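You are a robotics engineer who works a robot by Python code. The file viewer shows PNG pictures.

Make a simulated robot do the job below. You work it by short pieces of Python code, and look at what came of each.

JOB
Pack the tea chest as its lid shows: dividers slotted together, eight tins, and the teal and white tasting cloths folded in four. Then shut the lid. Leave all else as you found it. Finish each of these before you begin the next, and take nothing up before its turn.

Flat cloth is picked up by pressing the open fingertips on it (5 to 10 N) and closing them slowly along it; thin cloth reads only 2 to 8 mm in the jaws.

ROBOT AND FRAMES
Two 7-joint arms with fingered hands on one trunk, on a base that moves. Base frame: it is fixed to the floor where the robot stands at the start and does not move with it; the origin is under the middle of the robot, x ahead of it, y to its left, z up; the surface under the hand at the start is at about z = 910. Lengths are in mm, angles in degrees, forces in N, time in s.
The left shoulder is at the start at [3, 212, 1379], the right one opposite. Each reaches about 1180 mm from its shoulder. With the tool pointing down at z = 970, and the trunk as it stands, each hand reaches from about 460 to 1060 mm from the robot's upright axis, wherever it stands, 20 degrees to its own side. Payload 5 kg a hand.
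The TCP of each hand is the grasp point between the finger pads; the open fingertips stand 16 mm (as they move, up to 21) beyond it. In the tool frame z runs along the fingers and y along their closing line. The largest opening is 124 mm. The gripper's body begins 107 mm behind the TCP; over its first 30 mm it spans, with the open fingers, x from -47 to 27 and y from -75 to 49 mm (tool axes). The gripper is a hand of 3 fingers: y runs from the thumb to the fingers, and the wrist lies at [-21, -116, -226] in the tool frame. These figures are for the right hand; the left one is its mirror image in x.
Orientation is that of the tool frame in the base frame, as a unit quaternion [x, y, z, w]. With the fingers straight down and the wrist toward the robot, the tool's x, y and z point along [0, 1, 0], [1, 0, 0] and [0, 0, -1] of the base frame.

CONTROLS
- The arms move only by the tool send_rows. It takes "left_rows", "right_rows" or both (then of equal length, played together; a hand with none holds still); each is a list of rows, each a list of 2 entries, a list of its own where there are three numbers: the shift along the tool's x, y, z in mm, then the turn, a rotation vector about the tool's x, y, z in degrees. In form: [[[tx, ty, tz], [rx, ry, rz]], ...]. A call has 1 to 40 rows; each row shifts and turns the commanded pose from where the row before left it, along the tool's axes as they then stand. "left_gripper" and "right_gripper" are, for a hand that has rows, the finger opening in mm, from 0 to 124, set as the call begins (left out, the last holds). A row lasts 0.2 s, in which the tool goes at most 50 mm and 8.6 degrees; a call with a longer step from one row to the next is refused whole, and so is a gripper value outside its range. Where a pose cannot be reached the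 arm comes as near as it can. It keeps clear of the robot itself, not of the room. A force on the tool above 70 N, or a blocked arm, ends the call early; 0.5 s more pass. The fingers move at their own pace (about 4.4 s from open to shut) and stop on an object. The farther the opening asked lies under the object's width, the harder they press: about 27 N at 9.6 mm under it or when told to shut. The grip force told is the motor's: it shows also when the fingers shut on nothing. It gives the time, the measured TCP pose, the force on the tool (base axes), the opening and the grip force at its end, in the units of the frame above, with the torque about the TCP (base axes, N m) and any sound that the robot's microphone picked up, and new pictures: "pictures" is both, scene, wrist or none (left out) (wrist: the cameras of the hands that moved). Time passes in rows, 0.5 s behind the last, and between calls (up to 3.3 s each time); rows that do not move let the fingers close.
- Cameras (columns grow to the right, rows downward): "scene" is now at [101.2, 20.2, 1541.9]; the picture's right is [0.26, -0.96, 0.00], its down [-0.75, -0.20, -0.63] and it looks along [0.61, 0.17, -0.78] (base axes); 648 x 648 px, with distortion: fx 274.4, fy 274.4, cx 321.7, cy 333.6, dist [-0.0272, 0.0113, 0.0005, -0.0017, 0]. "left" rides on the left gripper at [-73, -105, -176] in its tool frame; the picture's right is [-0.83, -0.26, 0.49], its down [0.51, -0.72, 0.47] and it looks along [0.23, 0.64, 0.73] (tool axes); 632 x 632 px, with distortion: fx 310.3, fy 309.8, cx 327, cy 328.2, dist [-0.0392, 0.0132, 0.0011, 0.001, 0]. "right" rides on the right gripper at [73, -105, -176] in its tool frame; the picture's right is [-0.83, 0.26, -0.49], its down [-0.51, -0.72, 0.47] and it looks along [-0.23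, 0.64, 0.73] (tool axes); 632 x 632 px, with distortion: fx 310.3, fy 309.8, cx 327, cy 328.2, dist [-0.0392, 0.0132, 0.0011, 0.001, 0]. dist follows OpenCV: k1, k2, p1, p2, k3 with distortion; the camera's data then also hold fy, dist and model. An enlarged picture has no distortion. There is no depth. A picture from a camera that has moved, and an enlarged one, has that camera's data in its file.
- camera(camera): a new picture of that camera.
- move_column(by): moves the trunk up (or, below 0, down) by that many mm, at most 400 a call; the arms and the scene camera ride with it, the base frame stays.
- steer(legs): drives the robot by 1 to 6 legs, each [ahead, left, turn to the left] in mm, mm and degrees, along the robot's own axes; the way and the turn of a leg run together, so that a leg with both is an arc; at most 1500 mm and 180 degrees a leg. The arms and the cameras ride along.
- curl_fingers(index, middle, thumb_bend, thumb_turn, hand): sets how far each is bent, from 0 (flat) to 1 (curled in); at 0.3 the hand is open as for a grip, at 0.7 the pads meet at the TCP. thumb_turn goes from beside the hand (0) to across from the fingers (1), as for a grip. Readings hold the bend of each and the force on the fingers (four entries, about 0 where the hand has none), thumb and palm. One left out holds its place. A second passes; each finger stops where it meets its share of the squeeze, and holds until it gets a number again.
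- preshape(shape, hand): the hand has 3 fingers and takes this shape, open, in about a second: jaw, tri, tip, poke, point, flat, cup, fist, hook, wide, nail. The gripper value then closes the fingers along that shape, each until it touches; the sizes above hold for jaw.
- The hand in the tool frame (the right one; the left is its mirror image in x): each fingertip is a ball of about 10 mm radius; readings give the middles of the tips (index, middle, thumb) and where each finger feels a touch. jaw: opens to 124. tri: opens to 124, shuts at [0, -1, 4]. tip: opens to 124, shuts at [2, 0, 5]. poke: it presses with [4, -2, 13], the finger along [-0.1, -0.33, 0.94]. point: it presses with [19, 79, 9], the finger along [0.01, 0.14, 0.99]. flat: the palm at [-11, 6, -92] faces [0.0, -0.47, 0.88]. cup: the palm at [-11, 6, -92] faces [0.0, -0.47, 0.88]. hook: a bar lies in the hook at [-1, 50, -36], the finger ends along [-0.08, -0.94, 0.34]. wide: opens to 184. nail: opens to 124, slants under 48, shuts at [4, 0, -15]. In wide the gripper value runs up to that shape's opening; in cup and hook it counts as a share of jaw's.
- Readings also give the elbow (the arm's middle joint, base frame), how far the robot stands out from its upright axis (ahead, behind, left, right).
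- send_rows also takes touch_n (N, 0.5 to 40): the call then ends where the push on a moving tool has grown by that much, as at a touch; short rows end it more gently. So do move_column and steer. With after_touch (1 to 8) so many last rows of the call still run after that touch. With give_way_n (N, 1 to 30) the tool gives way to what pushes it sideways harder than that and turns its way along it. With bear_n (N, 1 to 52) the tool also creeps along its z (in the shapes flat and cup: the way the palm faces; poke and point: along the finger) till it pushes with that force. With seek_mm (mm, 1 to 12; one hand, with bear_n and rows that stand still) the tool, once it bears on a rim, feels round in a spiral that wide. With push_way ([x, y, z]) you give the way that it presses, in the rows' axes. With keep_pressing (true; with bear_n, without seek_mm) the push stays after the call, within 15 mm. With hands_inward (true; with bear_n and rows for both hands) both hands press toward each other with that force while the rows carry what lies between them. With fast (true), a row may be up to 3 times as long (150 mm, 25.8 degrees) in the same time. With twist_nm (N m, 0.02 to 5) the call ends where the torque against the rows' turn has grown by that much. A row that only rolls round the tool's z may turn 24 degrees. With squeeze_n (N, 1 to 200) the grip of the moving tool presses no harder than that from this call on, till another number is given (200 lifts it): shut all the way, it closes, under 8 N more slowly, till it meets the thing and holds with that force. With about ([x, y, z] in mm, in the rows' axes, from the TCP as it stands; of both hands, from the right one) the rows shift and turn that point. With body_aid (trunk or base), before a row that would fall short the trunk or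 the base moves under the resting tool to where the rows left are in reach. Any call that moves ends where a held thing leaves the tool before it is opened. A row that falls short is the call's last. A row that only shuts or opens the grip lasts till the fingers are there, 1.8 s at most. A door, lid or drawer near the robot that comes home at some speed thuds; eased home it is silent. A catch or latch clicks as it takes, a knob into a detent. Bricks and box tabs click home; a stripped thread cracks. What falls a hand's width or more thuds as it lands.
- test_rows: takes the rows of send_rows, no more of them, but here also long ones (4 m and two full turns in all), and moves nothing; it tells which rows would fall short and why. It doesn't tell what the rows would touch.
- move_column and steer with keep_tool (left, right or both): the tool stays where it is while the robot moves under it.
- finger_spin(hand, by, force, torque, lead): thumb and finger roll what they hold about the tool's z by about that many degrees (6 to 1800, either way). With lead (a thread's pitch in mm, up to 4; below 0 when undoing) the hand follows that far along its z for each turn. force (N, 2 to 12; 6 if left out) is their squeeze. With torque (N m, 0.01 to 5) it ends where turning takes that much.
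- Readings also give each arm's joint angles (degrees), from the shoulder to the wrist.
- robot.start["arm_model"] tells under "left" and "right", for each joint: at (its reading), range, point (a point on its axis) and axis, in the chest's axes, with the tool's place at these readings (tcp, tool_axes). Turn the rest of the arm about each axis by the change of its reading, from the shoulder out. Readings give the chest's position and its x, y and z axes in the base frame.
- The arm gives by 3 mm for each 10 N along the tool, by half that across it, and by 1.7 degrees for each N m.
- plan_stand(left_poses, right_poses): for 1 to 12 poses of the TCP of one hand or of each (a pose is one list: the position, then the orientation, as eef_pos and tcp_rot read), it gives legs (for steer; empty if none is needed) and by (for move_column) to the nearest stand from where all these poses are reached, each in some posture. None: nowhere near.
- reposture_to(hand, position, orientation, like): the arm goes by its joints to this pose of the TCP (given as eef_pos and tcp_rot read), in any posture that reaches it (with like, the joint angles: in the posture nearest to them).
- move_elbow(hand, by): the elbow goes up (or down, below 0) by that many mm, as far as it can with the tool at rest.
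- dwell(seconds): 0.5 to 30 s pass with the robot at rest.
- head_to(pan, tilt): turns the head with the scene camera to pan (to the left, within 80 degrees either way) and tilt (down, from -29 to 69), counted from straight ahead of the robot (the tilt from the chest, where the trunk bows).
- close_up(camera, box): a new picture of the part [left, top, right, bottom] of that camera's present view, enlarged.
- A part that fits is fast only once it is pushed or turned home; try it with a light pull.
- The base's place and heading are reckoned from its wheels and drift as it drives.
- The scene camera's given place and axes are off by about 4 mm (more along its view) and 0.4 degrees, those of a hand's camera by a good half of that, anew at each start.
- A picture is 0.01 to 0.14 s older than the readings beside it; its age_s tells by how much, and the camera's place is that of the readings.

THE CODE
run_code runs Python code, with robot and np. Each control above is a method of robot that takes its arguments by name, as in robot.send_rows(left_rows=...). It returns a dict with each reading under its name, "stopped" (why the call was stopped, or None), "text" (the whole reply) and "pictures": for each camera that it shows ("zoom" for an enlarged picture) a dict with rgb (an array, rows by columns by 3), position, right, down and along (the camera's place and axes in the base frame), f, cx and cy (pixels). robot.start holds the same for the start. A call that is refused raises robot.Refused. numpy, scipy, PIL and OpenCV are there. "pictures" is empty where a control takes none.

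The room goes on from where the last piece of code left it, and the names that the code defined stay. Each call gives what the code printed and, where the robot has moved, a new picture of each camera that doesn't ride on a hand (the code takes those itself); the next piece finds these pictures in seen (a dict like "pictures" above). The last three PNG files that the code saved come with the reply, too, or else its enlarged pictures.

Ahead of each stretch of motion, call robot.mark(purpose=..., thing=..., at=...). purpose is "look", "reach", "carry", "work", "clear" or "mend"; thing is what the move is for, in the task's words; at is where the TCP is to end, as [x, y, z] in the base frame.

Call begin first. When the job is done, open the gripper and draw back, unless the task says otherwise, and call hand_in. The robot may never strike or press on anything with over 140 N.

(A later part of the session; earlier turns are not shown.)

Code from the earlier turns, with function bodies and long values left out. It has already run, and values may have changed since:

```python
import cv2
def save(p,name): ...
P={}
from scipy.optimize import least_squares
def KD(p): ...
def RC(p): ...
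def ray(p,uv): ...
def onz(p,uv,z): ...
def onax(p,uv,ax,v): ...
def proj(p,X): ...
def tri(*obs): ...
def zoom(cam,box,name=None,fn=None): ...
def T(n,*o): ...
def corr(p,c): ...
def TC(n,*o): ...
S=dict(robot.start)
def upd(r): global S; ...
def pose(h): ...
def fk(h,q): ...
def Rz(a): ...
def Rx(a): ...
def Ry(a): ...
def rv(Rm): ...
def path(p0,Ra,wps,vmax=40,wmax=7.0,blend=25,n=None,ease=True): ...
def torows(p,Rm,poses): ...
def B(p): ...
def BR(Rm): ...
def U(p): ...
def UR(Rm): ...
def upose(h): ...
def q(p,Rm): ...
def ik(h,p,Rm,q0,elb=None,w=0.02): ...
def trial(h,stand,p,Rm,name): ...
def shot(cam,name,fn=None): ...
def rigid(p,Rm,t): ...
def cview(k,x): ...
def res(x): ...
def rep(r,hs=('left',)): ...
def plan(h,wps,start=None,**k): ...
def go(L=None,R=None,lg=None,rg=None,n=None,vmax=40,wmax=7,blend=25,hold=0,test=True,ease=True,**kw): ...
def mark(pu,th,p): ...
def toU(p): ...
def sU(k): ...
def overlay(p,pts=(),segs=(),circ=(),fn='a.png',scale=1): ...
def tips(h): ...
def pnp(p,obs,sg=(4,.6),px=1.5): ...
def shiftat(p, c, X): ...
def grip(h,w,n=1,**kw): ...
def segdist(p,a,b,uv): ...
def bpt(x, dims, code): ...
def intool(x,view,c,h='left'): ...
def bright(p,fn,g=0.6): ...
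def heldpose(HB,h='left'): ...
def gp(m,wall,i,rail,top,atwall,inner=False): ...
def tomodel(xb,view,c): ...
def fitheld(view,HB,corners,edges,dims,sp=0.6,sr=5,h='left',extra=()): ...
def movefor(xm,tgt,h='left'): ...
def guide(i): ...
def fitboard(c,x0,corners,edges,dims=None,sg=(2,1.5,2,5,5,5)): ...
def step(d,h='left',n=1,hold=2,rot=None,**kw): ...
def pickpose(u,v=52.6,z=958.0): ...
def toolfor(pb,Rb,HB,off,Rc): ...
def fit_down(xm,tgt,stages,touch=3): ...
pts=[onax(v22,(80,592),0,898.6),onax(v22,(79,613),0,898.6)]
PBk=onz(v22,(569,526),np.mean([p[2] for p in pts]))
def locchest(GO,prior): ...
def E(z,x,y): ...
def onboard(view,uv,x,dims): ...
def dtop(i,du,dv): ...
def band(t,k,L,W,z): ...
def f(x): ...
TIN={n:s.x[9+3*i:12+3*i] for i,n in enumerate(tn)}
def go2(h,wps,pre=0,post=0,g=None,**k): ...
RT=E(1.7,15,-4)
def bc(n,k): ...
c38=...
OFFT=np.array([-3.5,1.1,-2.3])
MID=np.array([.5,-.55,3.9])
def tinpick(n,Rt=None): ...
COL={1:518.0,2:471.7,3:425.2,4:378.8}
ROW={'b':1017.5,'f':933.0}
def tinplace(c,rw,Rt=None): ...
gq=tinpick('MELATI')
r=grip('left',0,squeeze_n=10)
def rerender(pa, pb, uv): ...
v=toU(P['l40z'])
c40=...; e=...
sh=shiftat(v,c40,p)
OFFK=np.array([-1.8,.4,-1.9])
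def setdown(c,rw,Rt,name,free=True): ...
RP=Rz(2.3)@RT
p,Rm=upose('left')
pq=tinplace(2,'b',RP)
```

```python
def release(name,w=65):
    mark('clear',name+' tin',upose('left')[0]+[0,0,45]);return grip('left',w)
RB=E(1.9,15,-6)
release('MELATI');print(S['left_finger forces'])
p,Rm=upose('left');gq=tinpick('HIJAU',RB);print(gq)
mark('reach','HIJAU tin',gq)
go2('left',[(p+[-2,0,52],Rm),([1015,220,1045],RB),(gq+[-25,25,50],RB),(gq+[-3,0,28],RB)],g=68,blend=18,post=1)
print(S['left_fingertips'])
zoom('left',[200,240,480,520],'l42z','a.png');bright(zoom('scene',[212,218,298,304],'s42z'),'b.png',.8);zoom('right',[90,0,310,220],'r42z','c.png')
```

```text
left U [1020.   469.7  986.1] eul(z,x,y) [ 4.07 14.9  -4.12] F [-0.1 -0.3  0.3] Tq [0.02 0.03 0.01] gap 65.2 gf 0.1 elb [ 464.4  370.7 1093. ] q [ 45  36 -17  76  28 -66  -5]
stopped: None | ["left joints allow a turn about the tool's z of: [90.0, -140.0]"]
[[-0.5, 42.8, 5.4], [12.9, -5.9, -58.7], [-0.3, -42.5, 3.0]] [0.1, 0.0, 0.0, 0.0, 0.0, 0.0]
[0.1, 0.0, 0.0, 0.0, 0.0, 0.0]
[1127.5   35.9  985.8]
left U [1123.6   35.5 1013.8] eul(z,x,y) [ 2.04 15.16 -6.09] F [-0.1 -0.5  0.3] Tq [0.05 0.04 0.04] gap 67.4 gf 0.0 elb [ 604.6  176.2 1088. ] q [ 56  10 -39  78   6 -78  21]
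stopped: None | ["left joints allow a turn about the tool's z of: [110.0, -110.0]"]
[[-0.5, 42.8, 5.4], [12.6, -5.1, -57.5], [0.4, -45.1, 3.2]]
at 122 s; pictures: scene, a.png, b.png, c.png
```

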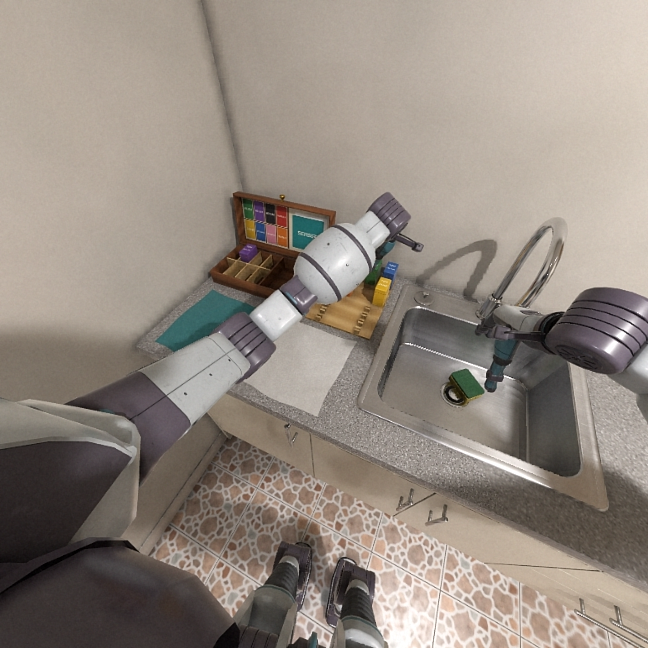

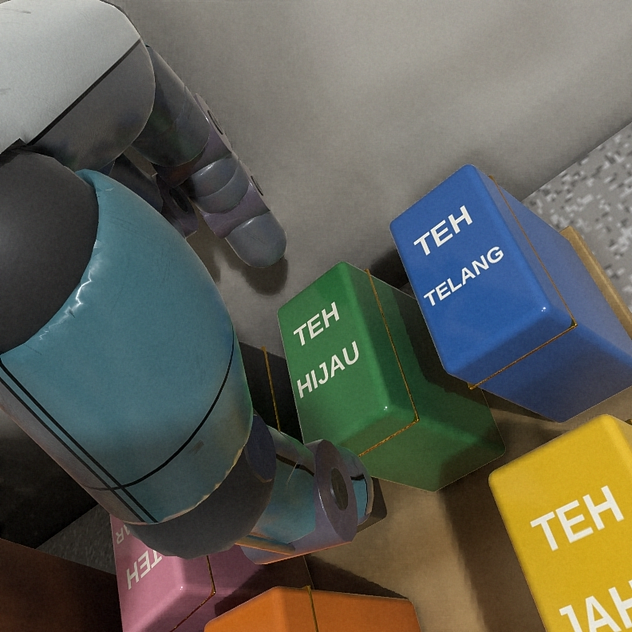

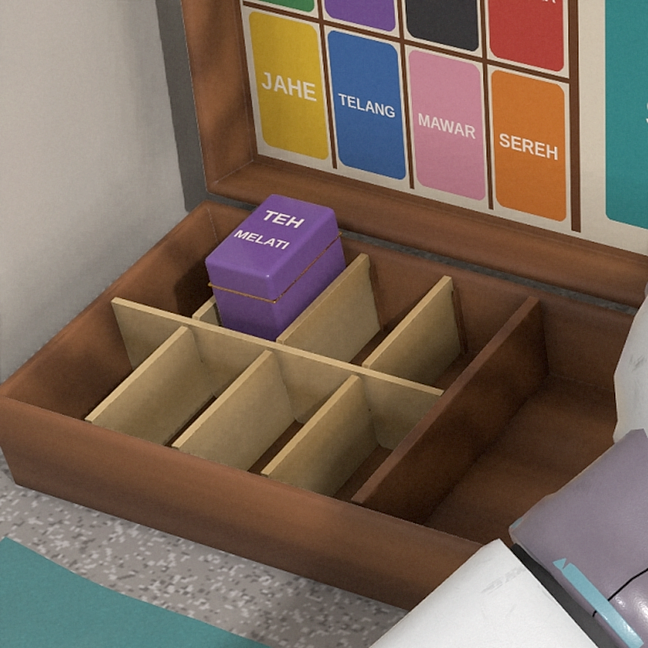

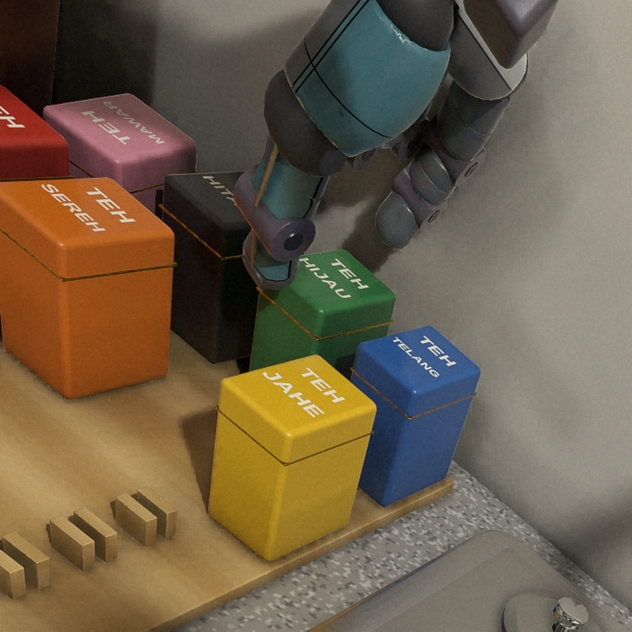

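```python
def track(pa,pb,X,win=14,search=30):
    out=[]
    for x in X:
        u,v=np.round(proj(pa,x)[0]).astype(int);u2,v2=np.round(proj(pb,x)[0]).astype(int)
        A=pa['rgb'][v-win:v+win+1,u-win:u+win+1];Bm=pb['rgb'][max(v2-win-search,0):v2+win+search+1,max(u2-win-search,0):u2+win+search+1]
        if A.shape[:2]!=(2*win+1,)*2 or min(Bm.shape[:2])<2*win+3:out.append(None);continue
        m=cv2.matchTemplate(Bm,A,cv2.TM_CCOEFF_NORMED);_,sc,_,(a,b)=cv2.minMaxLoc(m)
        def sub(l,c,r_):return .5*(l-r_)/(l-2*c+r_)
        da=sub(m[b,a-1],m[b,a],m[b,a+1]) if 0<a<m.shape[1]-1 else 0;db=sub(m[b-1,a],m[b,a],m[b+1,a]) if 0<b<m.shape[0]-1 else 0
        out.append((np.array([max(u2-win-search,0)+a+da+win,max(v2-win-search,0)+b+db+win])+proj(pa,x)[0]-[u,v],sc))
    return out
C0c=np.array([978,448,0.])
def cm(x,d):return C0c+Rz(d[2])@(np.array(x,float)-C0c)+[d[0],d[1],0]
FE=[dtop(2,78.4,0),dtop(3,78.4,0),dtop(1,-5,0),dtop(2,-5,0),dtop(3,-5,0),dtop(1,-76,0),dtop(2,-76,0),dtop(3,-76,0),np.array([978,537,958.8]),np.array([978,360,958.8]),PBk,pts[0]]
def chestshift(pa,pb,FE=FE,d0=np.zeros(3)):
    tr=track(pa,pb,FE);ok=[(x,t[0]) for x,t in zip(FE,tr) if t and t[1]>.85]
    s=least_squares(lambda d:np.concatenate([proj(pb,cm(x,d))[0]-uv for x,uv in ok]),d0,loss='soft_l1');print('shift',np.array2string(s.x,precision=2),len(ok),np.round(s.fun,1));return s.x
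DC=chestshift(sU('s41z'),sU('s42z'))
print('check earlier');chestshift(sU('s38z'),sU('s36z'))
print(cm([1062,186,0],DC),cm([889,186,0],DC),cm([1062,545,0],DC))
v=toU(P['l42z'])
c42,e=pnp(v,[(bc('HIJAU','FR'),(418,419)),(bc('HIJAU','BR'),(367,269)),(bc('TELANG','FR'),(577,324)),(bc('TELANG','FL'),(469,387)),(bc('MAWAR','FR'),(216,592)),(bc('SEREH','BR'),(309,588)),(bc('HITAM','BR'),(264,347))])
print(np.array2string(c42,precision=2),e,shiftat(v,c42,np.array([1127,35,986])))
print('wall',onz(corr(v,c42),(530,196),913),onz(corr(v,c42),(630,124),913))
```

```text
shift [ 2.21 -2.1   1.18] 11 [ 0.1 -0.1 -0.2 -0.3  0.3 -0.1  0.2  0.1 -0.3 -0.2  0.1 -0.3 -0.5  0.2 -0.3 -0.1 -0.4 -0.1  0.7  0.1  0.4  0.8]
check earlier
shift [-0.02 -0.14 -0.03] 10 [ 0.1 -0.1  0.1 -0.1 -0.3  0.2  0.1  0.3  0.1 -0.2  0.2 -0.2 -0.   0.2 -0.2  0.4  0.1 -0.  -0.1 -0.3]
[1069.6  185.7    0. ] [896.6 182.1   0. ] [1062.2  544.6    0. ]
[-0.29 -0.07 -1.96 -0.28  0.59  0.9 ] 1.8283326194761254 [-3.8  1.  -3.8]
wall [1184.1  -27.9  913. ] [1184.1  -74.3  913. ]
at 122 s; pictures: none, as the robot has not moved
```

```python
def tinplace(c,rw,Rt):
    m=Rt@MID;x=cm([ROW[rw],COL[c],0],DC)
    return np.array([x[0]-OFFK[0]-m[0],x[1]-OFFK[1]-m[1],983.5])
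def take(n,Rt,gq):
    go(L=[(gq+[0,0,14],Rt),(gq,Rt)],n=5,blend=4,touch_n=5)
    assert abs(upose('left')[0][2]-gq[2])<2.5
    r=grip('left',0,squeeze_n=10);print(r.get('left_touch'));assert 52<S['left_finger_gap']<58
gq=tinpick('HIJAU',RB)+[0,0,.4]
take('HIJAU',RB,gq)
zoom('left',[220,270,520,570],'l43z')
RP=Rz(.5-.26+DC[2]+.5)@RB;pq=tinplace(1,'b',RP);print(pq)
mark('carry','HIJAU tin',pq)
go(L=[(gq+[-3,0,86],RB),([1000,75,1074],RB),([975,260,1072],RP),(pq+[-15,-30,88],RP),(pq+[0,0,80],RP),(pq+[0,0,54],RP)],blend=14,vmax=36,hold=1)
print(S['left_fingertips'])
bright(zoom('left',[220,270,520,570],'l44z'),'a.png',.7);bright(zoom('scene',[212,218,298,304],'s44z'),'b.png',.8);shot('left','l44','c.png')
```

```text
left U [1127.5   36.3  985.9] eul(z,x,y) [ 2.03 15.09 -6.  ] F [0.1 0.1 0.3] Tq [-0.04  0.08 -0.01] gap 67.4 gf 0.1 elb [ 599.8  171.8 1080. ] q [ 54   9 -39  76   5 -76  22]
stopped: None | ["left joints allow a turn about the tool's z of: [100.0, -100.0]"]
left U [1127.7   36.5  986.4] eul(z,x,y) [ 2.03 15.09 -6.  ] F [0.  0.  0.1] Tq [-0.01  0.07 -0.01] gap 54.3 gf 9.7 elb [ 599.6  171.7 1081. ] q [ 54   9 -39  76   5 -76  22]
stopped: None | ["left joints allow a turn about the tool's z of: [100.0, -100.0]"]
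[[0.0, 37.0, 5.4], [12.8, -5.2, -62.7], [0.5, -39.8, 3.2]] [8.9, 0.1, 0.1, 0.1, 9.1, 0.1]
[[-0.2, 30.1, 5.3], None, [-0.6, -29.7, 4.3]]
[1020.3  514.8  983.5]
left U [1022.6  515.3 1035.4] eul(z,x,y) [ 3.68 15.02 -6.06] F [-0.1  0.3 -0.5] Tq [-0.06  0.03 -0.03] gap 53.3 gf 9.3 elb [ 462.9  403.4 1134. ] q [ 50  41 -20  74  36 -64  -7]
stopped: None | ["left joints allow a turn about the tool's z of: [80.0, -140.0]"]
[[0.0, 37.0, 5.4], [13.0, -1.3, -70.8], [-0.1, -38.8, 3.8]]
at 130 s; pictures: scene, a.png, b.png, c.png
```

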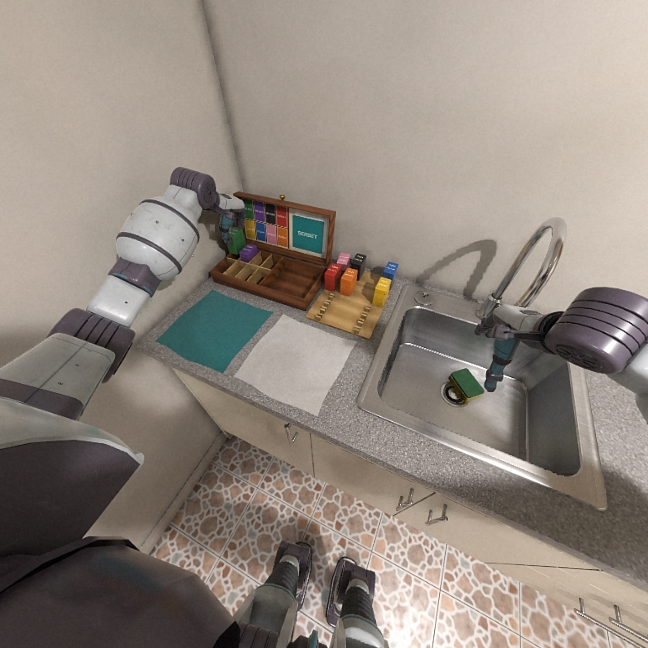

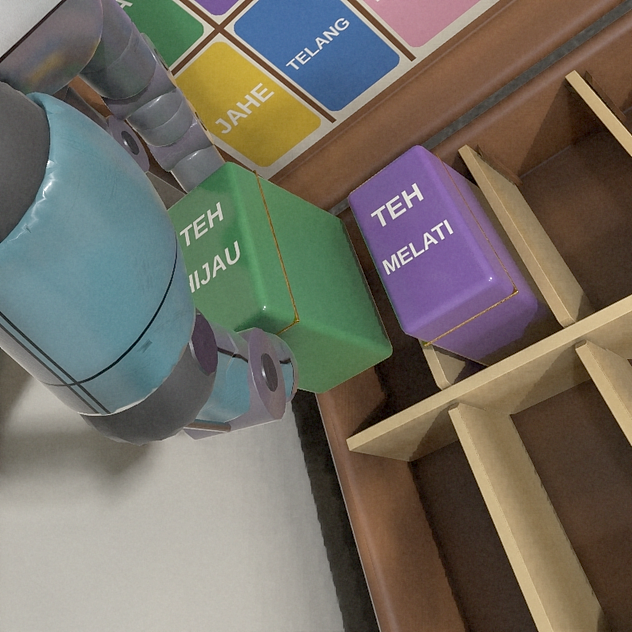

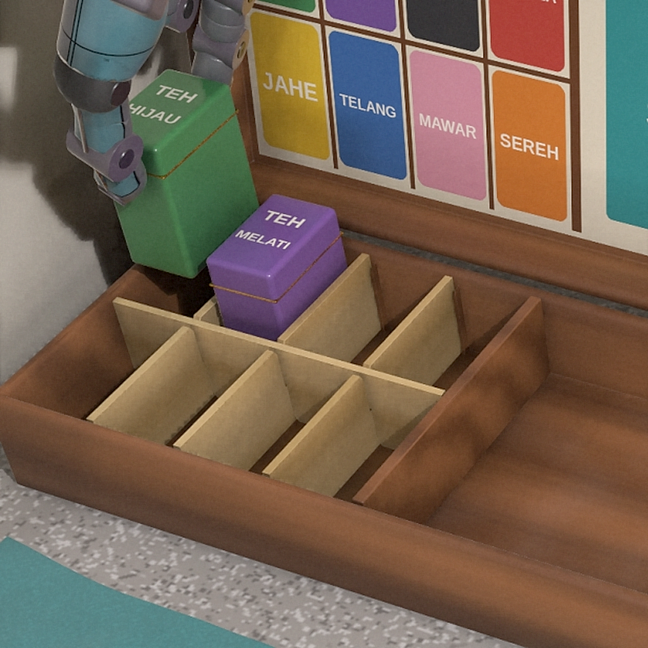

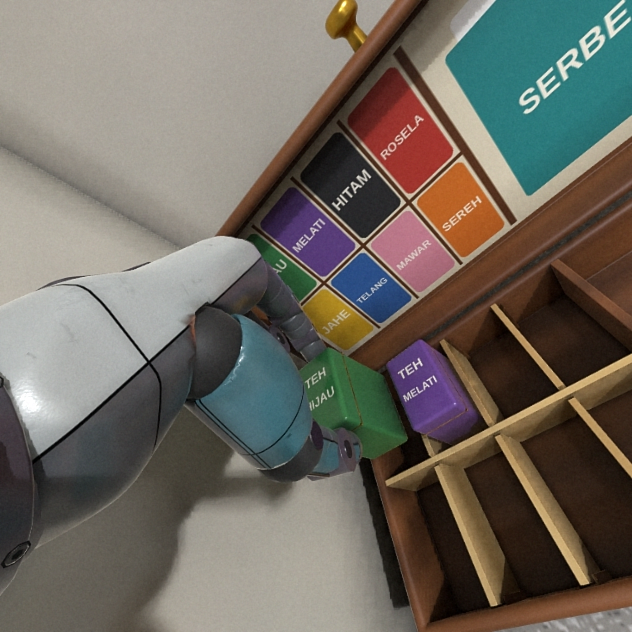

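```python
def D_(i,du,dv):return cm(dtop(i,du,dv),DC)
v=toU(P['l44z'])
c44,e=pnp(v,[(D_(2,78.4,1.85),(457,151)),(D_(2,78.4,-1.85),(465,145)),(D_(3,78.4,1.85),(565,78)),(D_(3,78.4,-1.85),(574,71)),(D_(1,-4.8,1.85),(448,411)),(D_(1,-4.8,-1.85),(459,404)),(D_(2,-4.8,1.85),(574,348)),(D_(2,-4.8,-1.85),(585,341)),(cm([976.8,537.3,958.8],DC),(349,450))])
p,Rm=upose('left');sh=shiftat(v,c44,p);print(np.array2string(c44,precision=2),e,sh)
print('tin middle in model',p+Rm@MID+sh,'want',cm([ROW['b'],COL[1],0],DC))
OFFK=(OFFK+sh)/2;pq=tinplace(1,'b',RP);print(pq)
mark('carry','HIJAU tin',pq)
go(L=[(pq+[0,0,44],RP),(pq+[0,0,-6],RP)],n=11,blend=4,touch_n=3.5)
print(S['left_finger forces'],S['left_fingertips'])
bright(zoom('scene',[212,218,298,304],'s45z'),'b.png',.8)
```

```text
[-2.37  1.05 -0.35 -0.71 -0.32 -0.03] 1.495414813338768 [-1.5 -0.8 -1.2]
tin middle in model [1020.9  516.  1030.5] want [1018.3  516.7    0. ]
[1020.2  515.4  983.5]
left U [1021.   515.   985.5] eul(z,x,y) [ 3.51 15.03 -6.04] F [-0.3 -0.  -0.9] Tq [ 0.01 -0.05  0.  ] gap 53.2 gf 10.3 elb [ 454.9  396.7 1116.9] q [ 47  40 -20  72  35 -60  -8]
stopped: stopped in row 11 (left hand): the force on the tool changed by as much as was asked; the commanded pose now lies on the row's line, as far along as the tool got | ["left joints allow a turn about the tool's z of: [80.0, -140.0]", "stopped in row 11 (left hand): the force on the tool changed by as much as was asked; the commanded pose now lies on the row's line, as far along as the tool got"]
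[9.2, 0.0, 0.0, 0.1, 9.2, 0.0] [[0.0, 37.0, 5.4], [13.0, -1.3, -70.8], [0.9, -37.7, 3.4]]
at 133 s; pictures: scene, b.png
```

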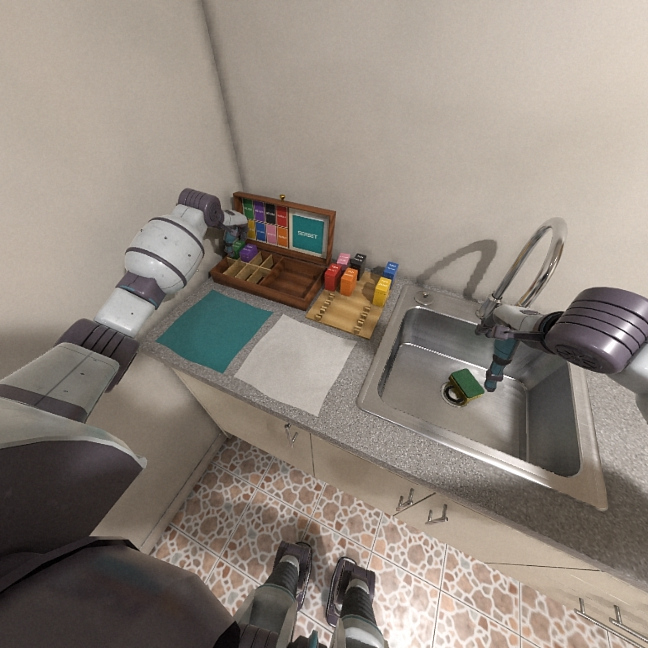

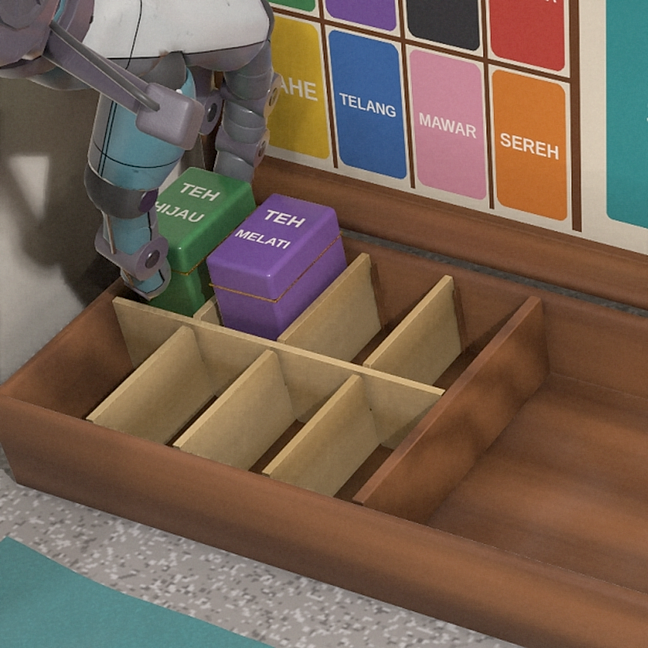

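```python
def release(name,w=65,down=0):
    mark('clear',name+' tin',upose('left')[0]+[0,0,45])
    if down:step([0,0,-down],hold=0)
    return grip('left',w)
release('HIJAU',down=1.8);print(S['left_finger forces'])
p,Rm=upose('left');gq=tinpick('JAHE',RT);print(gq)
mark('reach','JAHE tin',gq)
go2('left',[(p+[-3,0,50],Rm),([985,400,1042],RT),([985,130,1040],RT),(gq+[-5,10,45],RT),(gq+[0,0,24],RT)],g=68,blend=18,post=1)
zoom('left',[200,240,480,520],'l46z','a.png');bright(zoom('scene',[212,218,298,304],'s46z'),'b.png',.8)
def checktin(n,view,obs):
    c,e=pnp(toU(P[view]),obs);print(np.array2string(c,precision=2),e,shiftat(toU(P[view]),c,upose('left')[0]))
overlay(corr(toU(P['l46z']),c38),[bc(n,k) for n in('JAHE','TELANG','SEREH') for k in('FL','FR','BR')],fn='a.png')
```

```text
left U [1020.   514.7  983.9] eul(z,x,y) [ 3.51 15.03 -6.04] F [-0.  -0.1  0. ] Tq [-0.02  0.07  0.01] gap 53.2 gf 10.1 elb [ 453.6  395.9 1115.9] q [ 46  40 -20  72  35 -60  -8]
stopped: None | ["left joints allow a turn about the tool's z of: [80.0, -140.0]"]
left U [1020.   514.7  983.4] eul(z,x,y) [ 3.51 15.03 -6.04] F [-0.1 -0.3  0.4] Tq [0.01 0.03 0.02] gap 65.8 gf 0.1 elb [ 453.6  395.9 1115.9] q [ 46  40 -20  72  35 -59  -8]
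stopped: None | ["left joints allow a turn about the tool's z of: [80.0, -140.0]"]
[[0.7, 42.0, 4.6], [13.7, -4.9, -61.1], [0.1, -44.4, 3.5]] [0.0, 0.0, 0.1, 0.0, 0.0, 0.0]
[0.0, 0.0, 0.1, 0.0, 0.0, 0.0]
[1039.1  -19.5  985.8]
left U [1040.6  -20.2 1011.7] eul(z,x,y) [ 1.7  15.02 -4.22] F [-0.1 -0.1  0.6] Tq [-0.01  0.05  0.  ] gap 68.6 gf 0.0 elb [ 575.3  177.1 1057. ] q [ 50  10 -42  91   4 -89  26]
stopped: None | ["left joints allow a turn about the tool's z of: [170.0, -100.0]"]
at 140 s; pictures: scene, b.png, a.png
```

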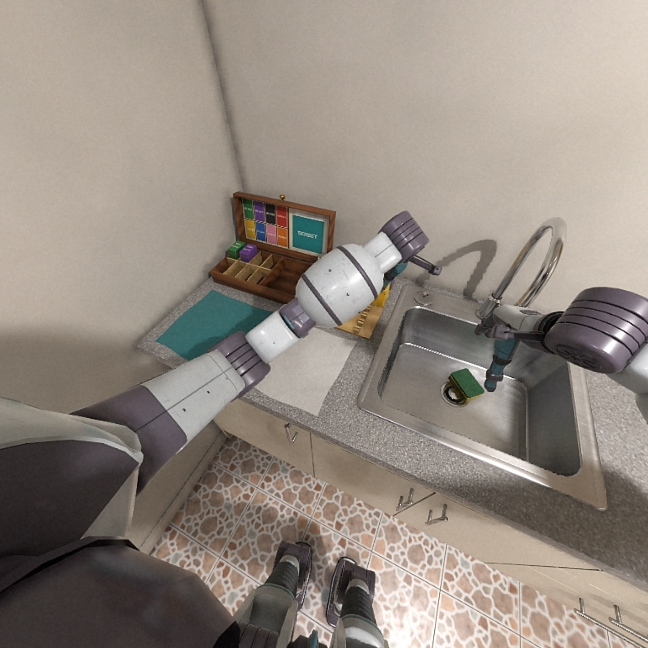

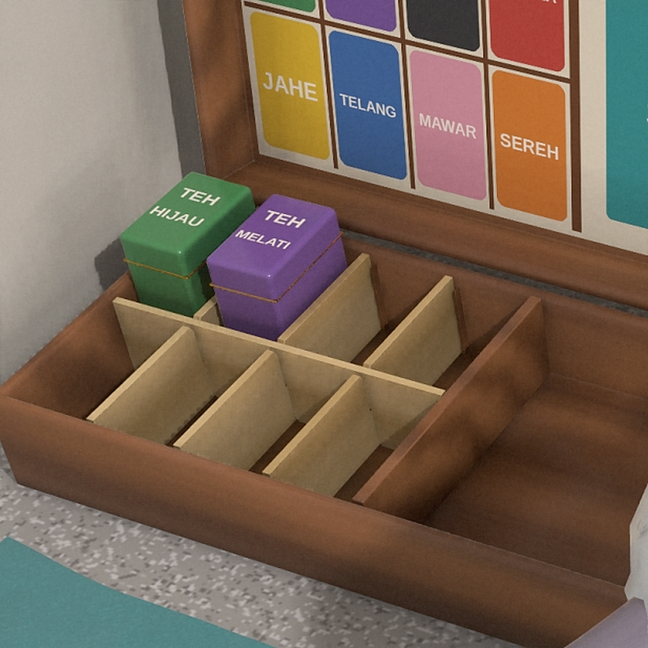

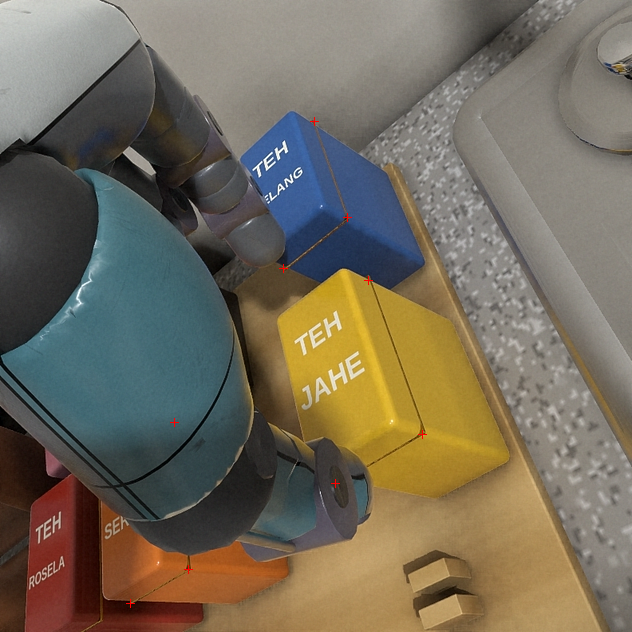

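```python
take('JAHE',RT,gq)
RP=Rz(.1-.26+DC[2]+.7)@RT;pq=tinplace(1,'f',RP);print(pq)
mark('carry','JAHE tin',pq)
go(L=[(gq+[-8,0,84],RT),([950,110,1068],RT),(pq+[-3,-50,72],RP),(pq+[-1,0,64],RP),(pq+[-1,0,52],RP)],blend=16,vmax=36,hold=1)
print(S['left_fingertips'])
l=zoom('left',[220,270,520,570],'l47z');s_=zoom('scene',[205,218,295,308],'s47z')
def tinbox(h='left',off=None,Rt=None,depth=11.0):
    p,Rm=upose(h);c=p+Rm@MID+(OFFK if off is None else off);Rb=Rz(DC[2]-.26)
    return c,[c+Rb@[a*28.5,b*17.5,z] for a,b in((-1,-1),(1,-1),(-1,1)) for z in(depth-13.5,depth-68.5)]
c,cs=tinbox();print(c,cm([ROW['f'],COL[1],0],DC))
ck=[D_(i,du,dv) for i in(1,2,3) for du in(78.4,-4.8) for dv in(1.85,)]
overlay(corr(toU(l),c44),ck+cs,fn='a.png');overlay(sU('s47z'),ck+cs,fn='b.png')
```

```text
left U [1038.5  -19.4  985.3] eul(z,x,y) [ 1.69 14.86 -4.21] F [-0.6 -0.1  0.4] Tq [-0.01 -0.03 -0.01] gap 68.6 gf 0.1 elb [ 565.   176.8 1047.1] q [ 49  11 -43  90   3 -87  27]
stopped: None | ["left joints allow a turn about the tool's z of: [160.0, -100.0]"]
left U [1038.6  -19.1  985.3] eul(z,x,y) [ 1.69 14.86 -4.21] F [-0.6 -0.3  0.2] Tq [ 0.02 -0.04  0.02] gap 55.3 gf 10.0 elb [ 565.2  176.8 1045.9] q [ 49  11 -43  90   3 -87  27]
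stopped: None | ["left joints allow a turn about the tool's z of: [160.0, -100.0]"]
[[-0.3, 36.0, 4.9], [13.2, -5.3, -64.7], [-0.1, -39.5, 2.7]] [9.7, 0.0, 0.0, 0.0, 9.7, 0.1]
[[0.8, 30.4, 4.5], None, [-0.9, -30.3, 3.7]]
[935.8 513.7 983.5]
left U [ 933.1  513.2 1034.9] eul(z,x,y) [ 3.87 14.86 -3.84] F [-0.2 -0.4 -0.9] Tq [ 0.07 -0.02  0.02] gap 55.2 gf 10.1 elb [ 381.5  437.6 1126.1] q [ 39  49 -16  88  38 -69  -2]
stopped: None | ["left joints allow a turn about the tool's z of: [170.0, -210.0]"]
[[-0.3, 36.0, 4.9], [13.4, -3.6, -70.2], [-0.1, -39.5, 2.7]]
[ 931.   514.5 1029.7] [933.8 515.    0. ]
at 148 s; pictures: scene, a.png, b.png
```

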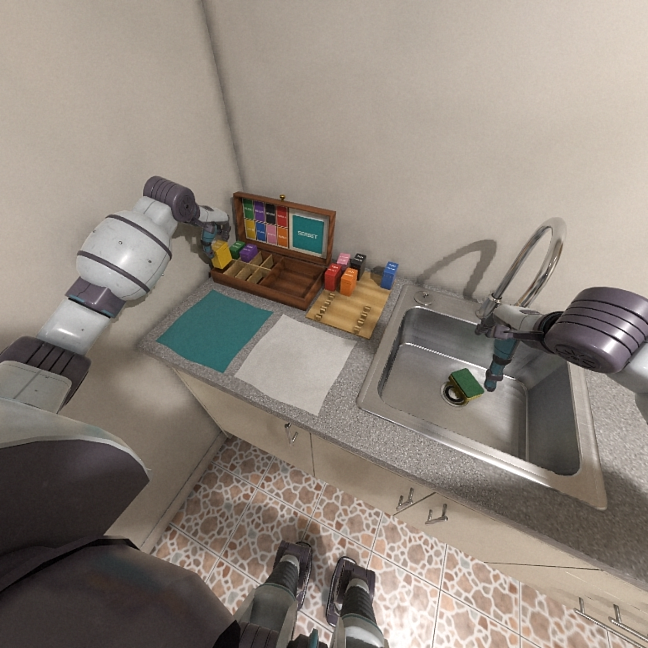

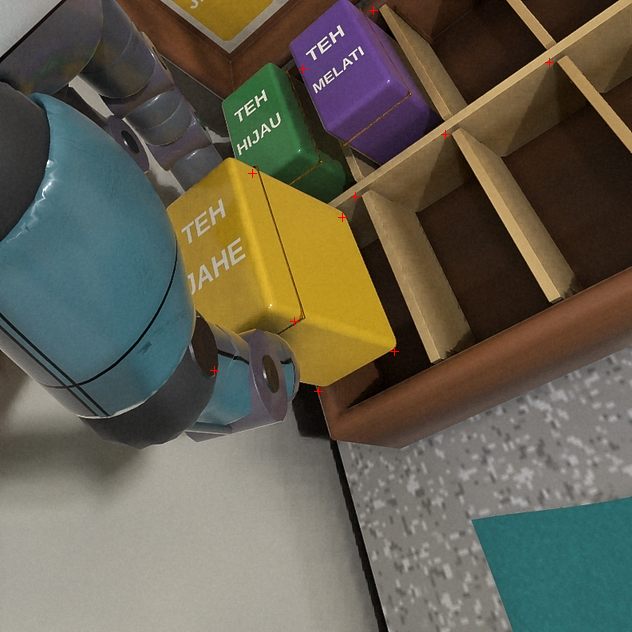

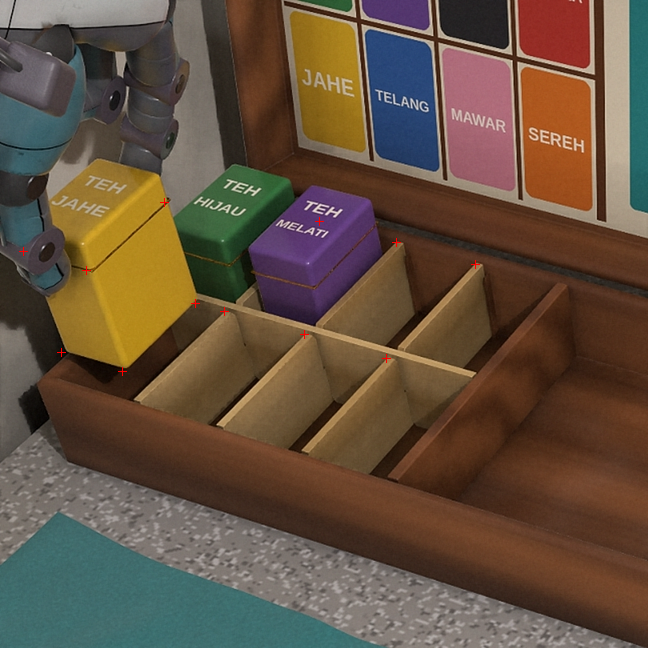

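```python
def seat(pq,Rt,n=10,z=983.0):
    r=go(L=[([pq[0],pq[1],pq[2]+44],Rt),([pq[0],pq[1],z],Rt)],n=n,blend=4,touch_n=7)
    print(S['left_finger forces']);assert upose('left')[0][2]<986
seat(pq,RP)
release('JAHE',64);print(S['left_finger forces'])
p,Rm=upose('left');gq=tinpick('TELANG',RB)+[0,0,.4];print(gq)
mark('reach','TELANG tin',gq)
go2('left',[(p+[0,0,48],Rm),([950,380,1040],RB),([985,110,1042],RB),(gq+[-30,15,50],RB),(gq+[-3,0,26],RB)],g=None,blend=18,post=1)
zoom('left',[200,240,480,520],'l48z');bright(zoom('scene',[205,218,295,308],'s48z'),'b.png',.8)
overlay(corr(toU(P['l48z']),c38),[bc(n,k) for n in('TELANG','HITAM','SEREH') for k in('FL','FR','BR')],fn='a.png');print(S['left_fingertips'])
```

```text
left U [935.7 513.6 982.9] eul(z,x,y) [ 3.29 14.95 -3.86] F [-0.2  0.  -0.4] Tq [-0.02  0.01 -0.01] gap 55.2 gf 9.7 elb [ 375.8  428.6 1109.1] q [ 36  47 -16  86  37 -64  -3]
stopped: None | ["left joints allow a turn about the tool's z of: [160.0, -200.0]"]
[9.8, 0.1, 0.0, 0.0, 9.8, 0.0]
left U [935.7 513.6 983.3] eul(z,x,y) [ 3.29 14.95 -3.86] F [-0.2  0.   0.2] Tq [-0.02  0.   -0.01] gap 63.6 gf 0.0 elb [ 375.8  428.6 1109.1] q [ 36  47 -16  86  37 -64  -3]
stopped: None | ["left joints allow a turn about the tool's z of: [160.0, -200.0]"]
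[[-0.1, 41.4, 5.3], [13.0, -4.6, -59.4], [-0.5, -43.4, 3.5]] [0.1, 0.0, 0.1, 0.1, 0.0, 0.1]
[0.1, 0.0, 0.1, 0.1, 0.0, 0.1]
[1127.1  -20.1  986.2]
left U [1122.2  -20.5 1012. ] eul(z,x,y) [ 1.99 15.49 -6.12] F [-0.  -0.2  0.4] Tq [0.02 0.05 0.01] gap 63.9 gf 0.0 elb [ 614.4  144.9 1092.1] q [ 56   6 -42  76   3 -80  25]
stopped: None | ["left joints allow a turn about the tool's z of: [110.0, -100.0]"]
[[0.0, 42.3, 4.8], [12.3, -3.7, -56.4], [-0.5, -43.4, 3.5]]
at 157 s; pictures: scene, b.png, a.png
```

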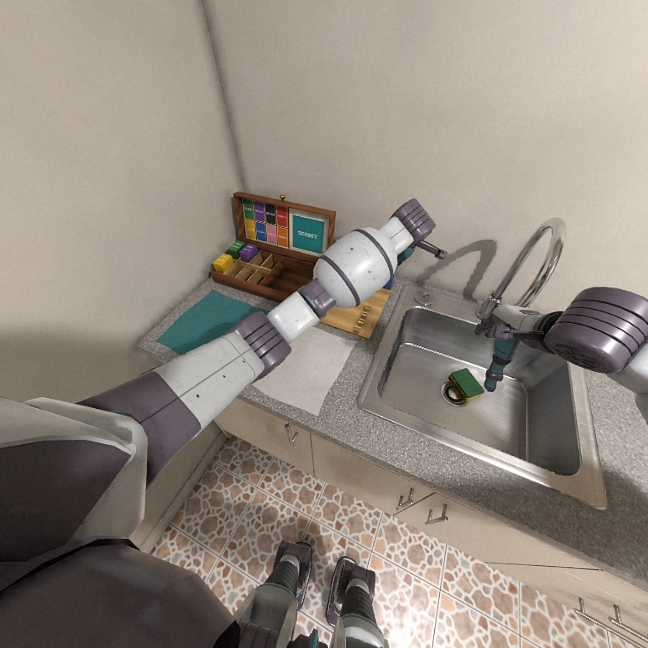

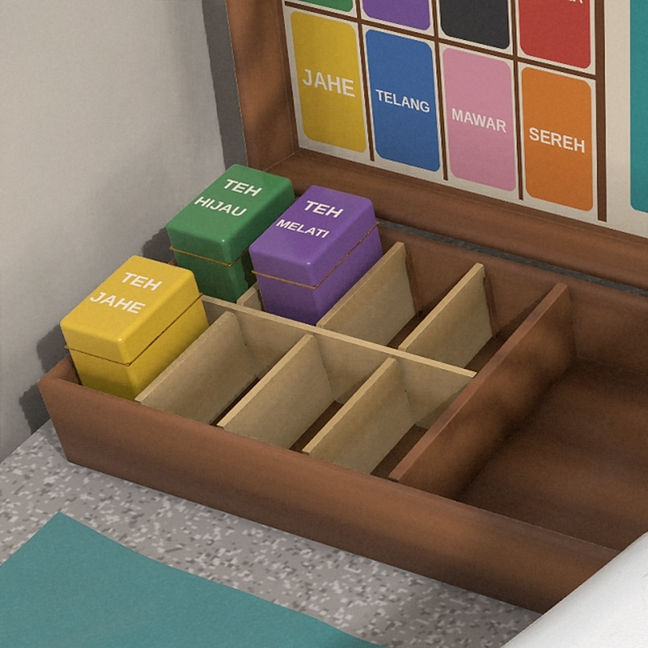

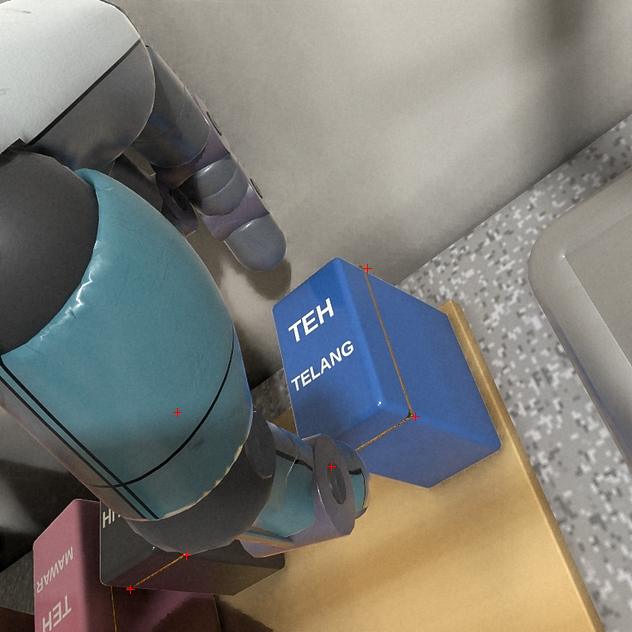

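```python
take('TELANG',RB,gq+[0,.5,0])
RP=Rz(.5-.26+DC[2]+.5)@RB;pq=tinplace(2,'f',RP)+[0,.5,0];print(pq)
mark('carry','TELANG tin',pq)
go(L=[(gq+[-15,0,84],RB),([990,30,1072],RB),([945,160,1068],RP),(pq+[-1,-40,72],RP),(pq+[0,0,64],RP),(pq+[0,0,52],RP)],blend=16,vmax=36,hold=1)
print(S['left_fingertips'])
def look(tag,c_,rw):
    l=zoom('left',[220,270,520,570],'l'+tag);s_=zoom('scene',[205,218,295,308],'s'+tag)
    c,cs=tinbox();print(c,cm([ROW[rw],COL[c_],0],DC))
    ck=[D_(i,du,1.85) for i in(1,2,3) for du in(78.4,-4.8)]
    overlay(corr(toU(l),(c44+c40)/2),ck+cs,fn='a.png');overlay(sU('s'+tag),ck+cs,fn='b.png')
look('49z',2,'f')
```

```text
left U [1127.5  -19.4  986.1] eul(z,x,y) [ 1.84 14.78 -5.94] F [ 0.1 -0.   0.7] Tq [-0.01  0.09  0.  ] gap 63.9 gf 0.1 elb [ 609.7  141.8 1086.2] q [ 55   6 -42  74   3 -77  25]
stopped: None | ["left joints allow a turn about the tool's z of: [100.0, -90.0]"]
left U [1127.5  -19.4  985.9] eul(z,x,y) [ 1.84 14.78 -5.94] F [0.3 0.2 0.7] Tq [-0.03  0.12  0.  ] gap 54.9 gf 10.0 elb [ 610.7  141.6 1086. ] q [ 55   6 -42  74   3 -77  25]
stopped: None | ["left joints allow a turn about the tool's z of: [100.0, -90.0]"]
[[-1.4, 36.9, 4.5], [12.7, -5.4, -64.4], [-0.1, -39.6, 3.4]] [8.8, 0.0, 0.0, 0.0, 8.7, 0.1]
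[[0.3, 30.0, 3.4], None, [0.0, -29.5, 3.4]]
[936.6 467.9 983.5]
left U [ 938.6  468.5 1034.5] eul(z,x,y) [ 3.81 14.87 -5.89] F [-0.1 -0.2 -0.4] Tq [0.01 0.03 0.  ] gap 53.5 gf 10.2 elb [ 378.8  433.1 1115.9] q [ 37  48 -17  93  36 -68   3]
stopped: None | ["left joints allow a turn about the tool's z of: [180.0, -210.0]"]
[[0.0, 37.2, 4.9], [12.8, -3.0, -70.5], [-1.4, -38.7, 3.6]]
[ 936.7  469.8 1029.3] [934.7 468.7   0. ]
at 165 s; pictures: scene, a.png, b.png
```

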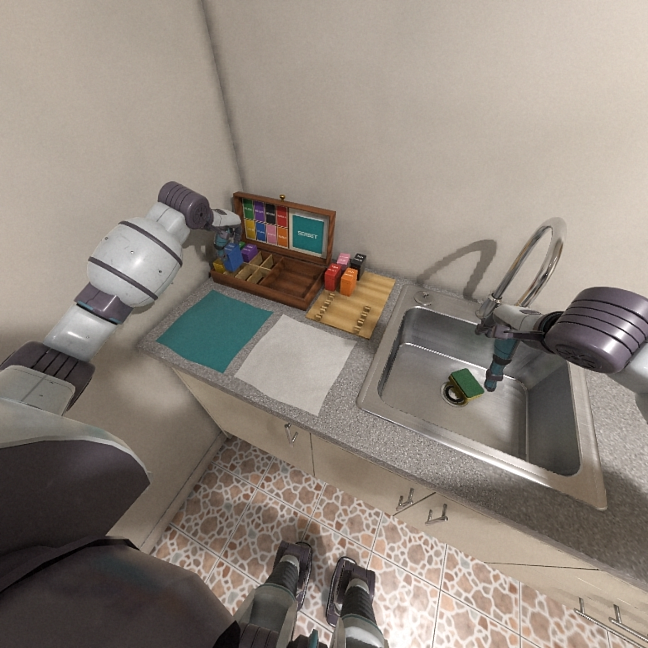

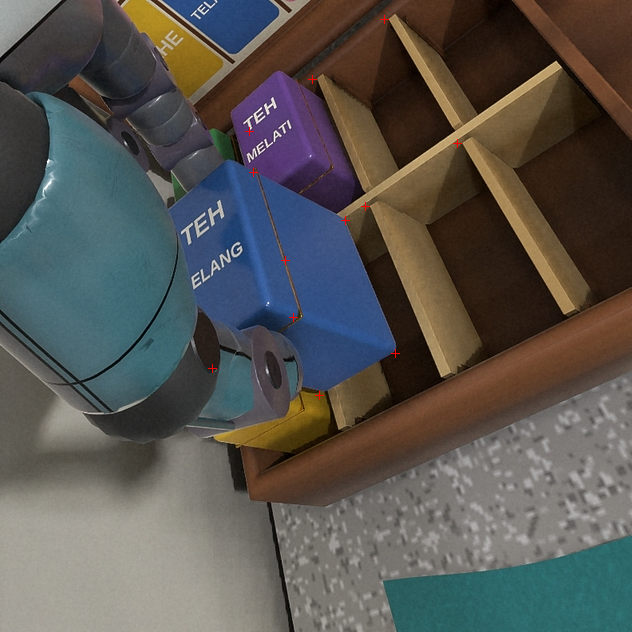

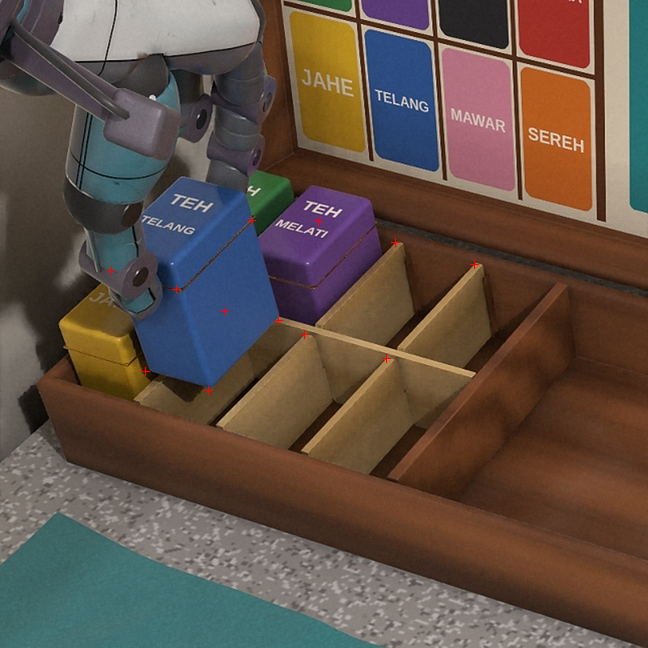

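```python
seat(pq+[-.5,-1.2,0],RP,z=982.6)
release('TELANG',64);print(S['left_finger forces'])
p,Rm=upose('left');gq=tinpick('SEREH',RT);print(gq)
mark('reach','SEREH tin',gq)
go2('left',[(p+[0,0,48],Rm),([950,340,1040],RT),([985,150,1040],RT),(gq+[-5,3,45],RT),(gq+[0,0,24],RT)],blend=18,post=1)
zoom('left',[200,240,480,520],'l50z');bright(zoom('scene',[205,218,295,308],'s50z'),'b.png',.8)
overlay(corr(toU(P['l50z']),c38),[bc(n,k) for n in('HITAM','SEREH','ROSELA') for k in('FL','FR','BR')],fn='a.png');print(S['left_fingertips'])
```

```text
left U [935.8 466.2 982.5] eul(z,x,y) [ 3.64 14.88 -5.87] F [-0.1 -0.3 -0.5] Tq [0.04 0.01 0.03] gap 53.8 gf 9.9 elb [ 367.3  423.9 1098. ] q [ 34  47 -18  92  34 -64   3]
stopped: None | ["left joints allow a turn about the tool's z of: [180.0, -210.0]"]
[9.3, 0.0, 0.1, 0.0, 9.2, 0.2]
left U [935.7 466.3 982.9] eul(z,x,y) [ 3.64 14.88 -5.87] F [-0.1 -0.3  0. ] Tq [0.05 0.   0.02] gap 64.5 gf 0.2 elb [ 367.3  424.1 1099.1] q [ 34  47 -18  92  34 -64   4]
stopped: None | ["left joints allow a turn about the tool's z of: [180.0, -210.0]"]
[[0.0, 40.6, 5.6], [13.7, -5.8, -58.9], [-0.2, -43.1, 3.1]] [0.1, 0.1, 0.0, 0.0, 0.1, 0.0]
[0.1, 0.1, 0.0, 0.0, 0.1, 0.0]
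[1039.1   91.4  985.8]
left U [1039.2   91.  1009.7] eul(z,x,y) [ 1.99 15.32 -4.46] F [-0.1 -0.5  0.1] Tq [0.06 0.01 0.04] gap 63.8 gf 0.1 elb [ 545.6  246.  1061. ] q [ 49  19 -38  93  10 -85  22]
stopped: None | ["left joints allow a turn about the tool's z of: [200.0, -120.0]"]
[[0.0, 40.6, 5.6], [14.0, -4.5, -57.5], [-0.2, -43.1, 3.1]]
at 173 s; pictures: scene, b.png, a.png
```

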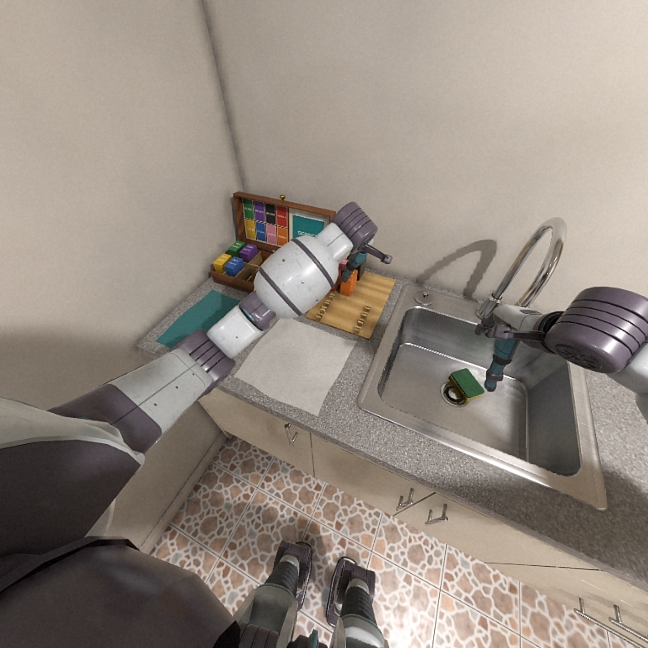

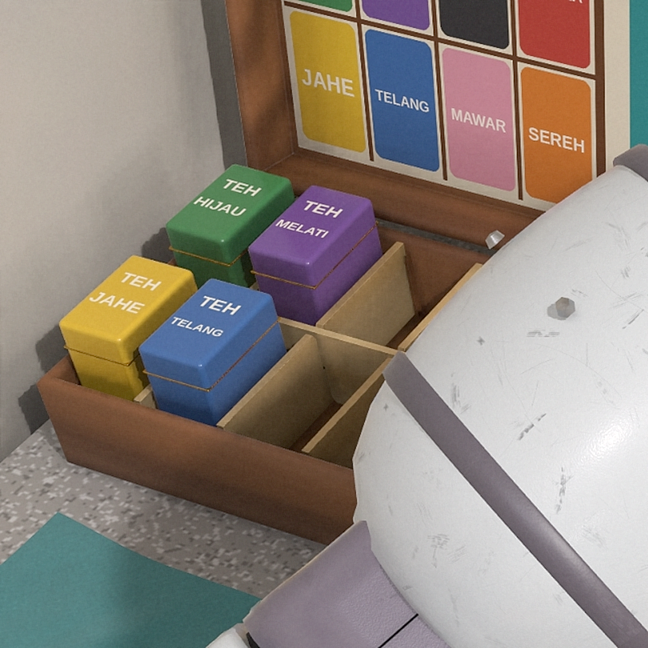

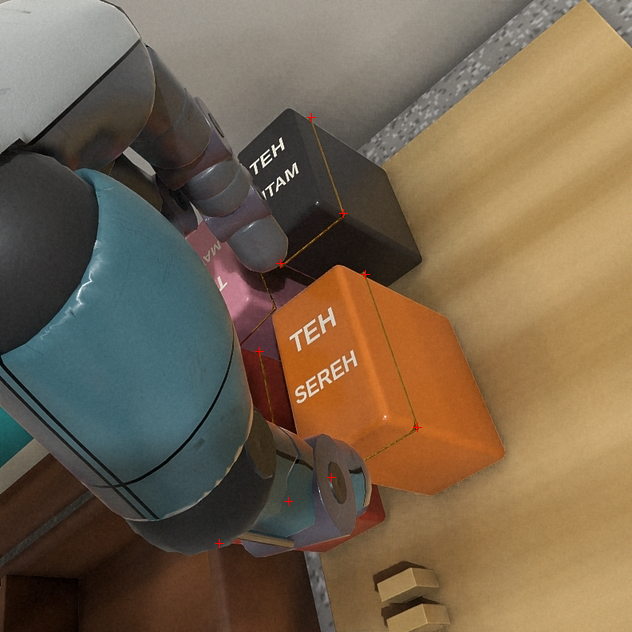

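```python
take('SEREH',RT,gq+[.8,0,0])
RP=Rz(.1-.26+DC[2]+.6)@RT;pq=tinplace(4,'f',RP)+[0,-1,0];print(pq)
mark('carry','SEREH tin',pq)
go(L=[(gq+[-6,0,84],RT),([960,190,1070],RT),(pq+[-1,-30,72],RP),(pq+[0,0,64],RP),(pq+[0,0,52],RP)],blend=16,vmax=36,hold=1)
print(S['left_fingertips'])
look('51z',4,'f')
```

```text
left U [1039.2   91.1  984.9] eul(z,x,y) [ 1.82 15.05 -3.92] F [ 0.3 -0.2  0.2] Tq [0.03 0.07 0.02] gap 63.8 gf 0.1 elb [ 538.3  244.5 1052.9] q [ 48  19 -38  92   9 -83  22]
stopped: None | ["left joints allow a turn about the tool's z of: [190.0, -130.0]"]
left U [1039.4   91.2  984.9] eul(z,x,y) [ 1.82 15.05 -3.92] F [ 0.1 -0.1  0.3] Tq [0.01 0.07 0.01] gap 54.6 gf 10.4 elb [ 538.3  244.5 1052.9] q [ 48  19 -38  92   9 -83  22]
stopped: None | ["left joints allow a turn about the tool's z of: [190.0, -130.0]"]
[[-0.2, 36.4, 4.9], [12.4, -3.5, -65.7], [0.0, -39.0, 2.3]] [9.9, 0.1, 0.0, 0.0, 9.8, 0.1]
[[-0.2, 29.4, 3.8], None, [-0.5, -31.0, 3.6]]
[938.7 373.5 983.5]
left U [ 940.4  374.7 1034.3] eul(z,x,y) [ 3.04 14.61 -3.95] F [-0.3 -0.4 -0.2] Tq [0.04 0.02 0.03] gap 54.0 gf 10.0 elb [ 403.1  403.6 1090.9] q [ 38  43 -20 100  30 -77   9]
stopped: None | ["left joints allow a turn about the tool's z of: [190.0, -210.0]"]
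[[-0.2, 36.4, 4.9], [12.9, -3.2, -70.6], [-0.5, -39.2, 4.4]]
[ 938.4  375.9 1029.1] [936.7 375.8   0. ]
at 179 s; pictures: scene, a.png, b.png
```

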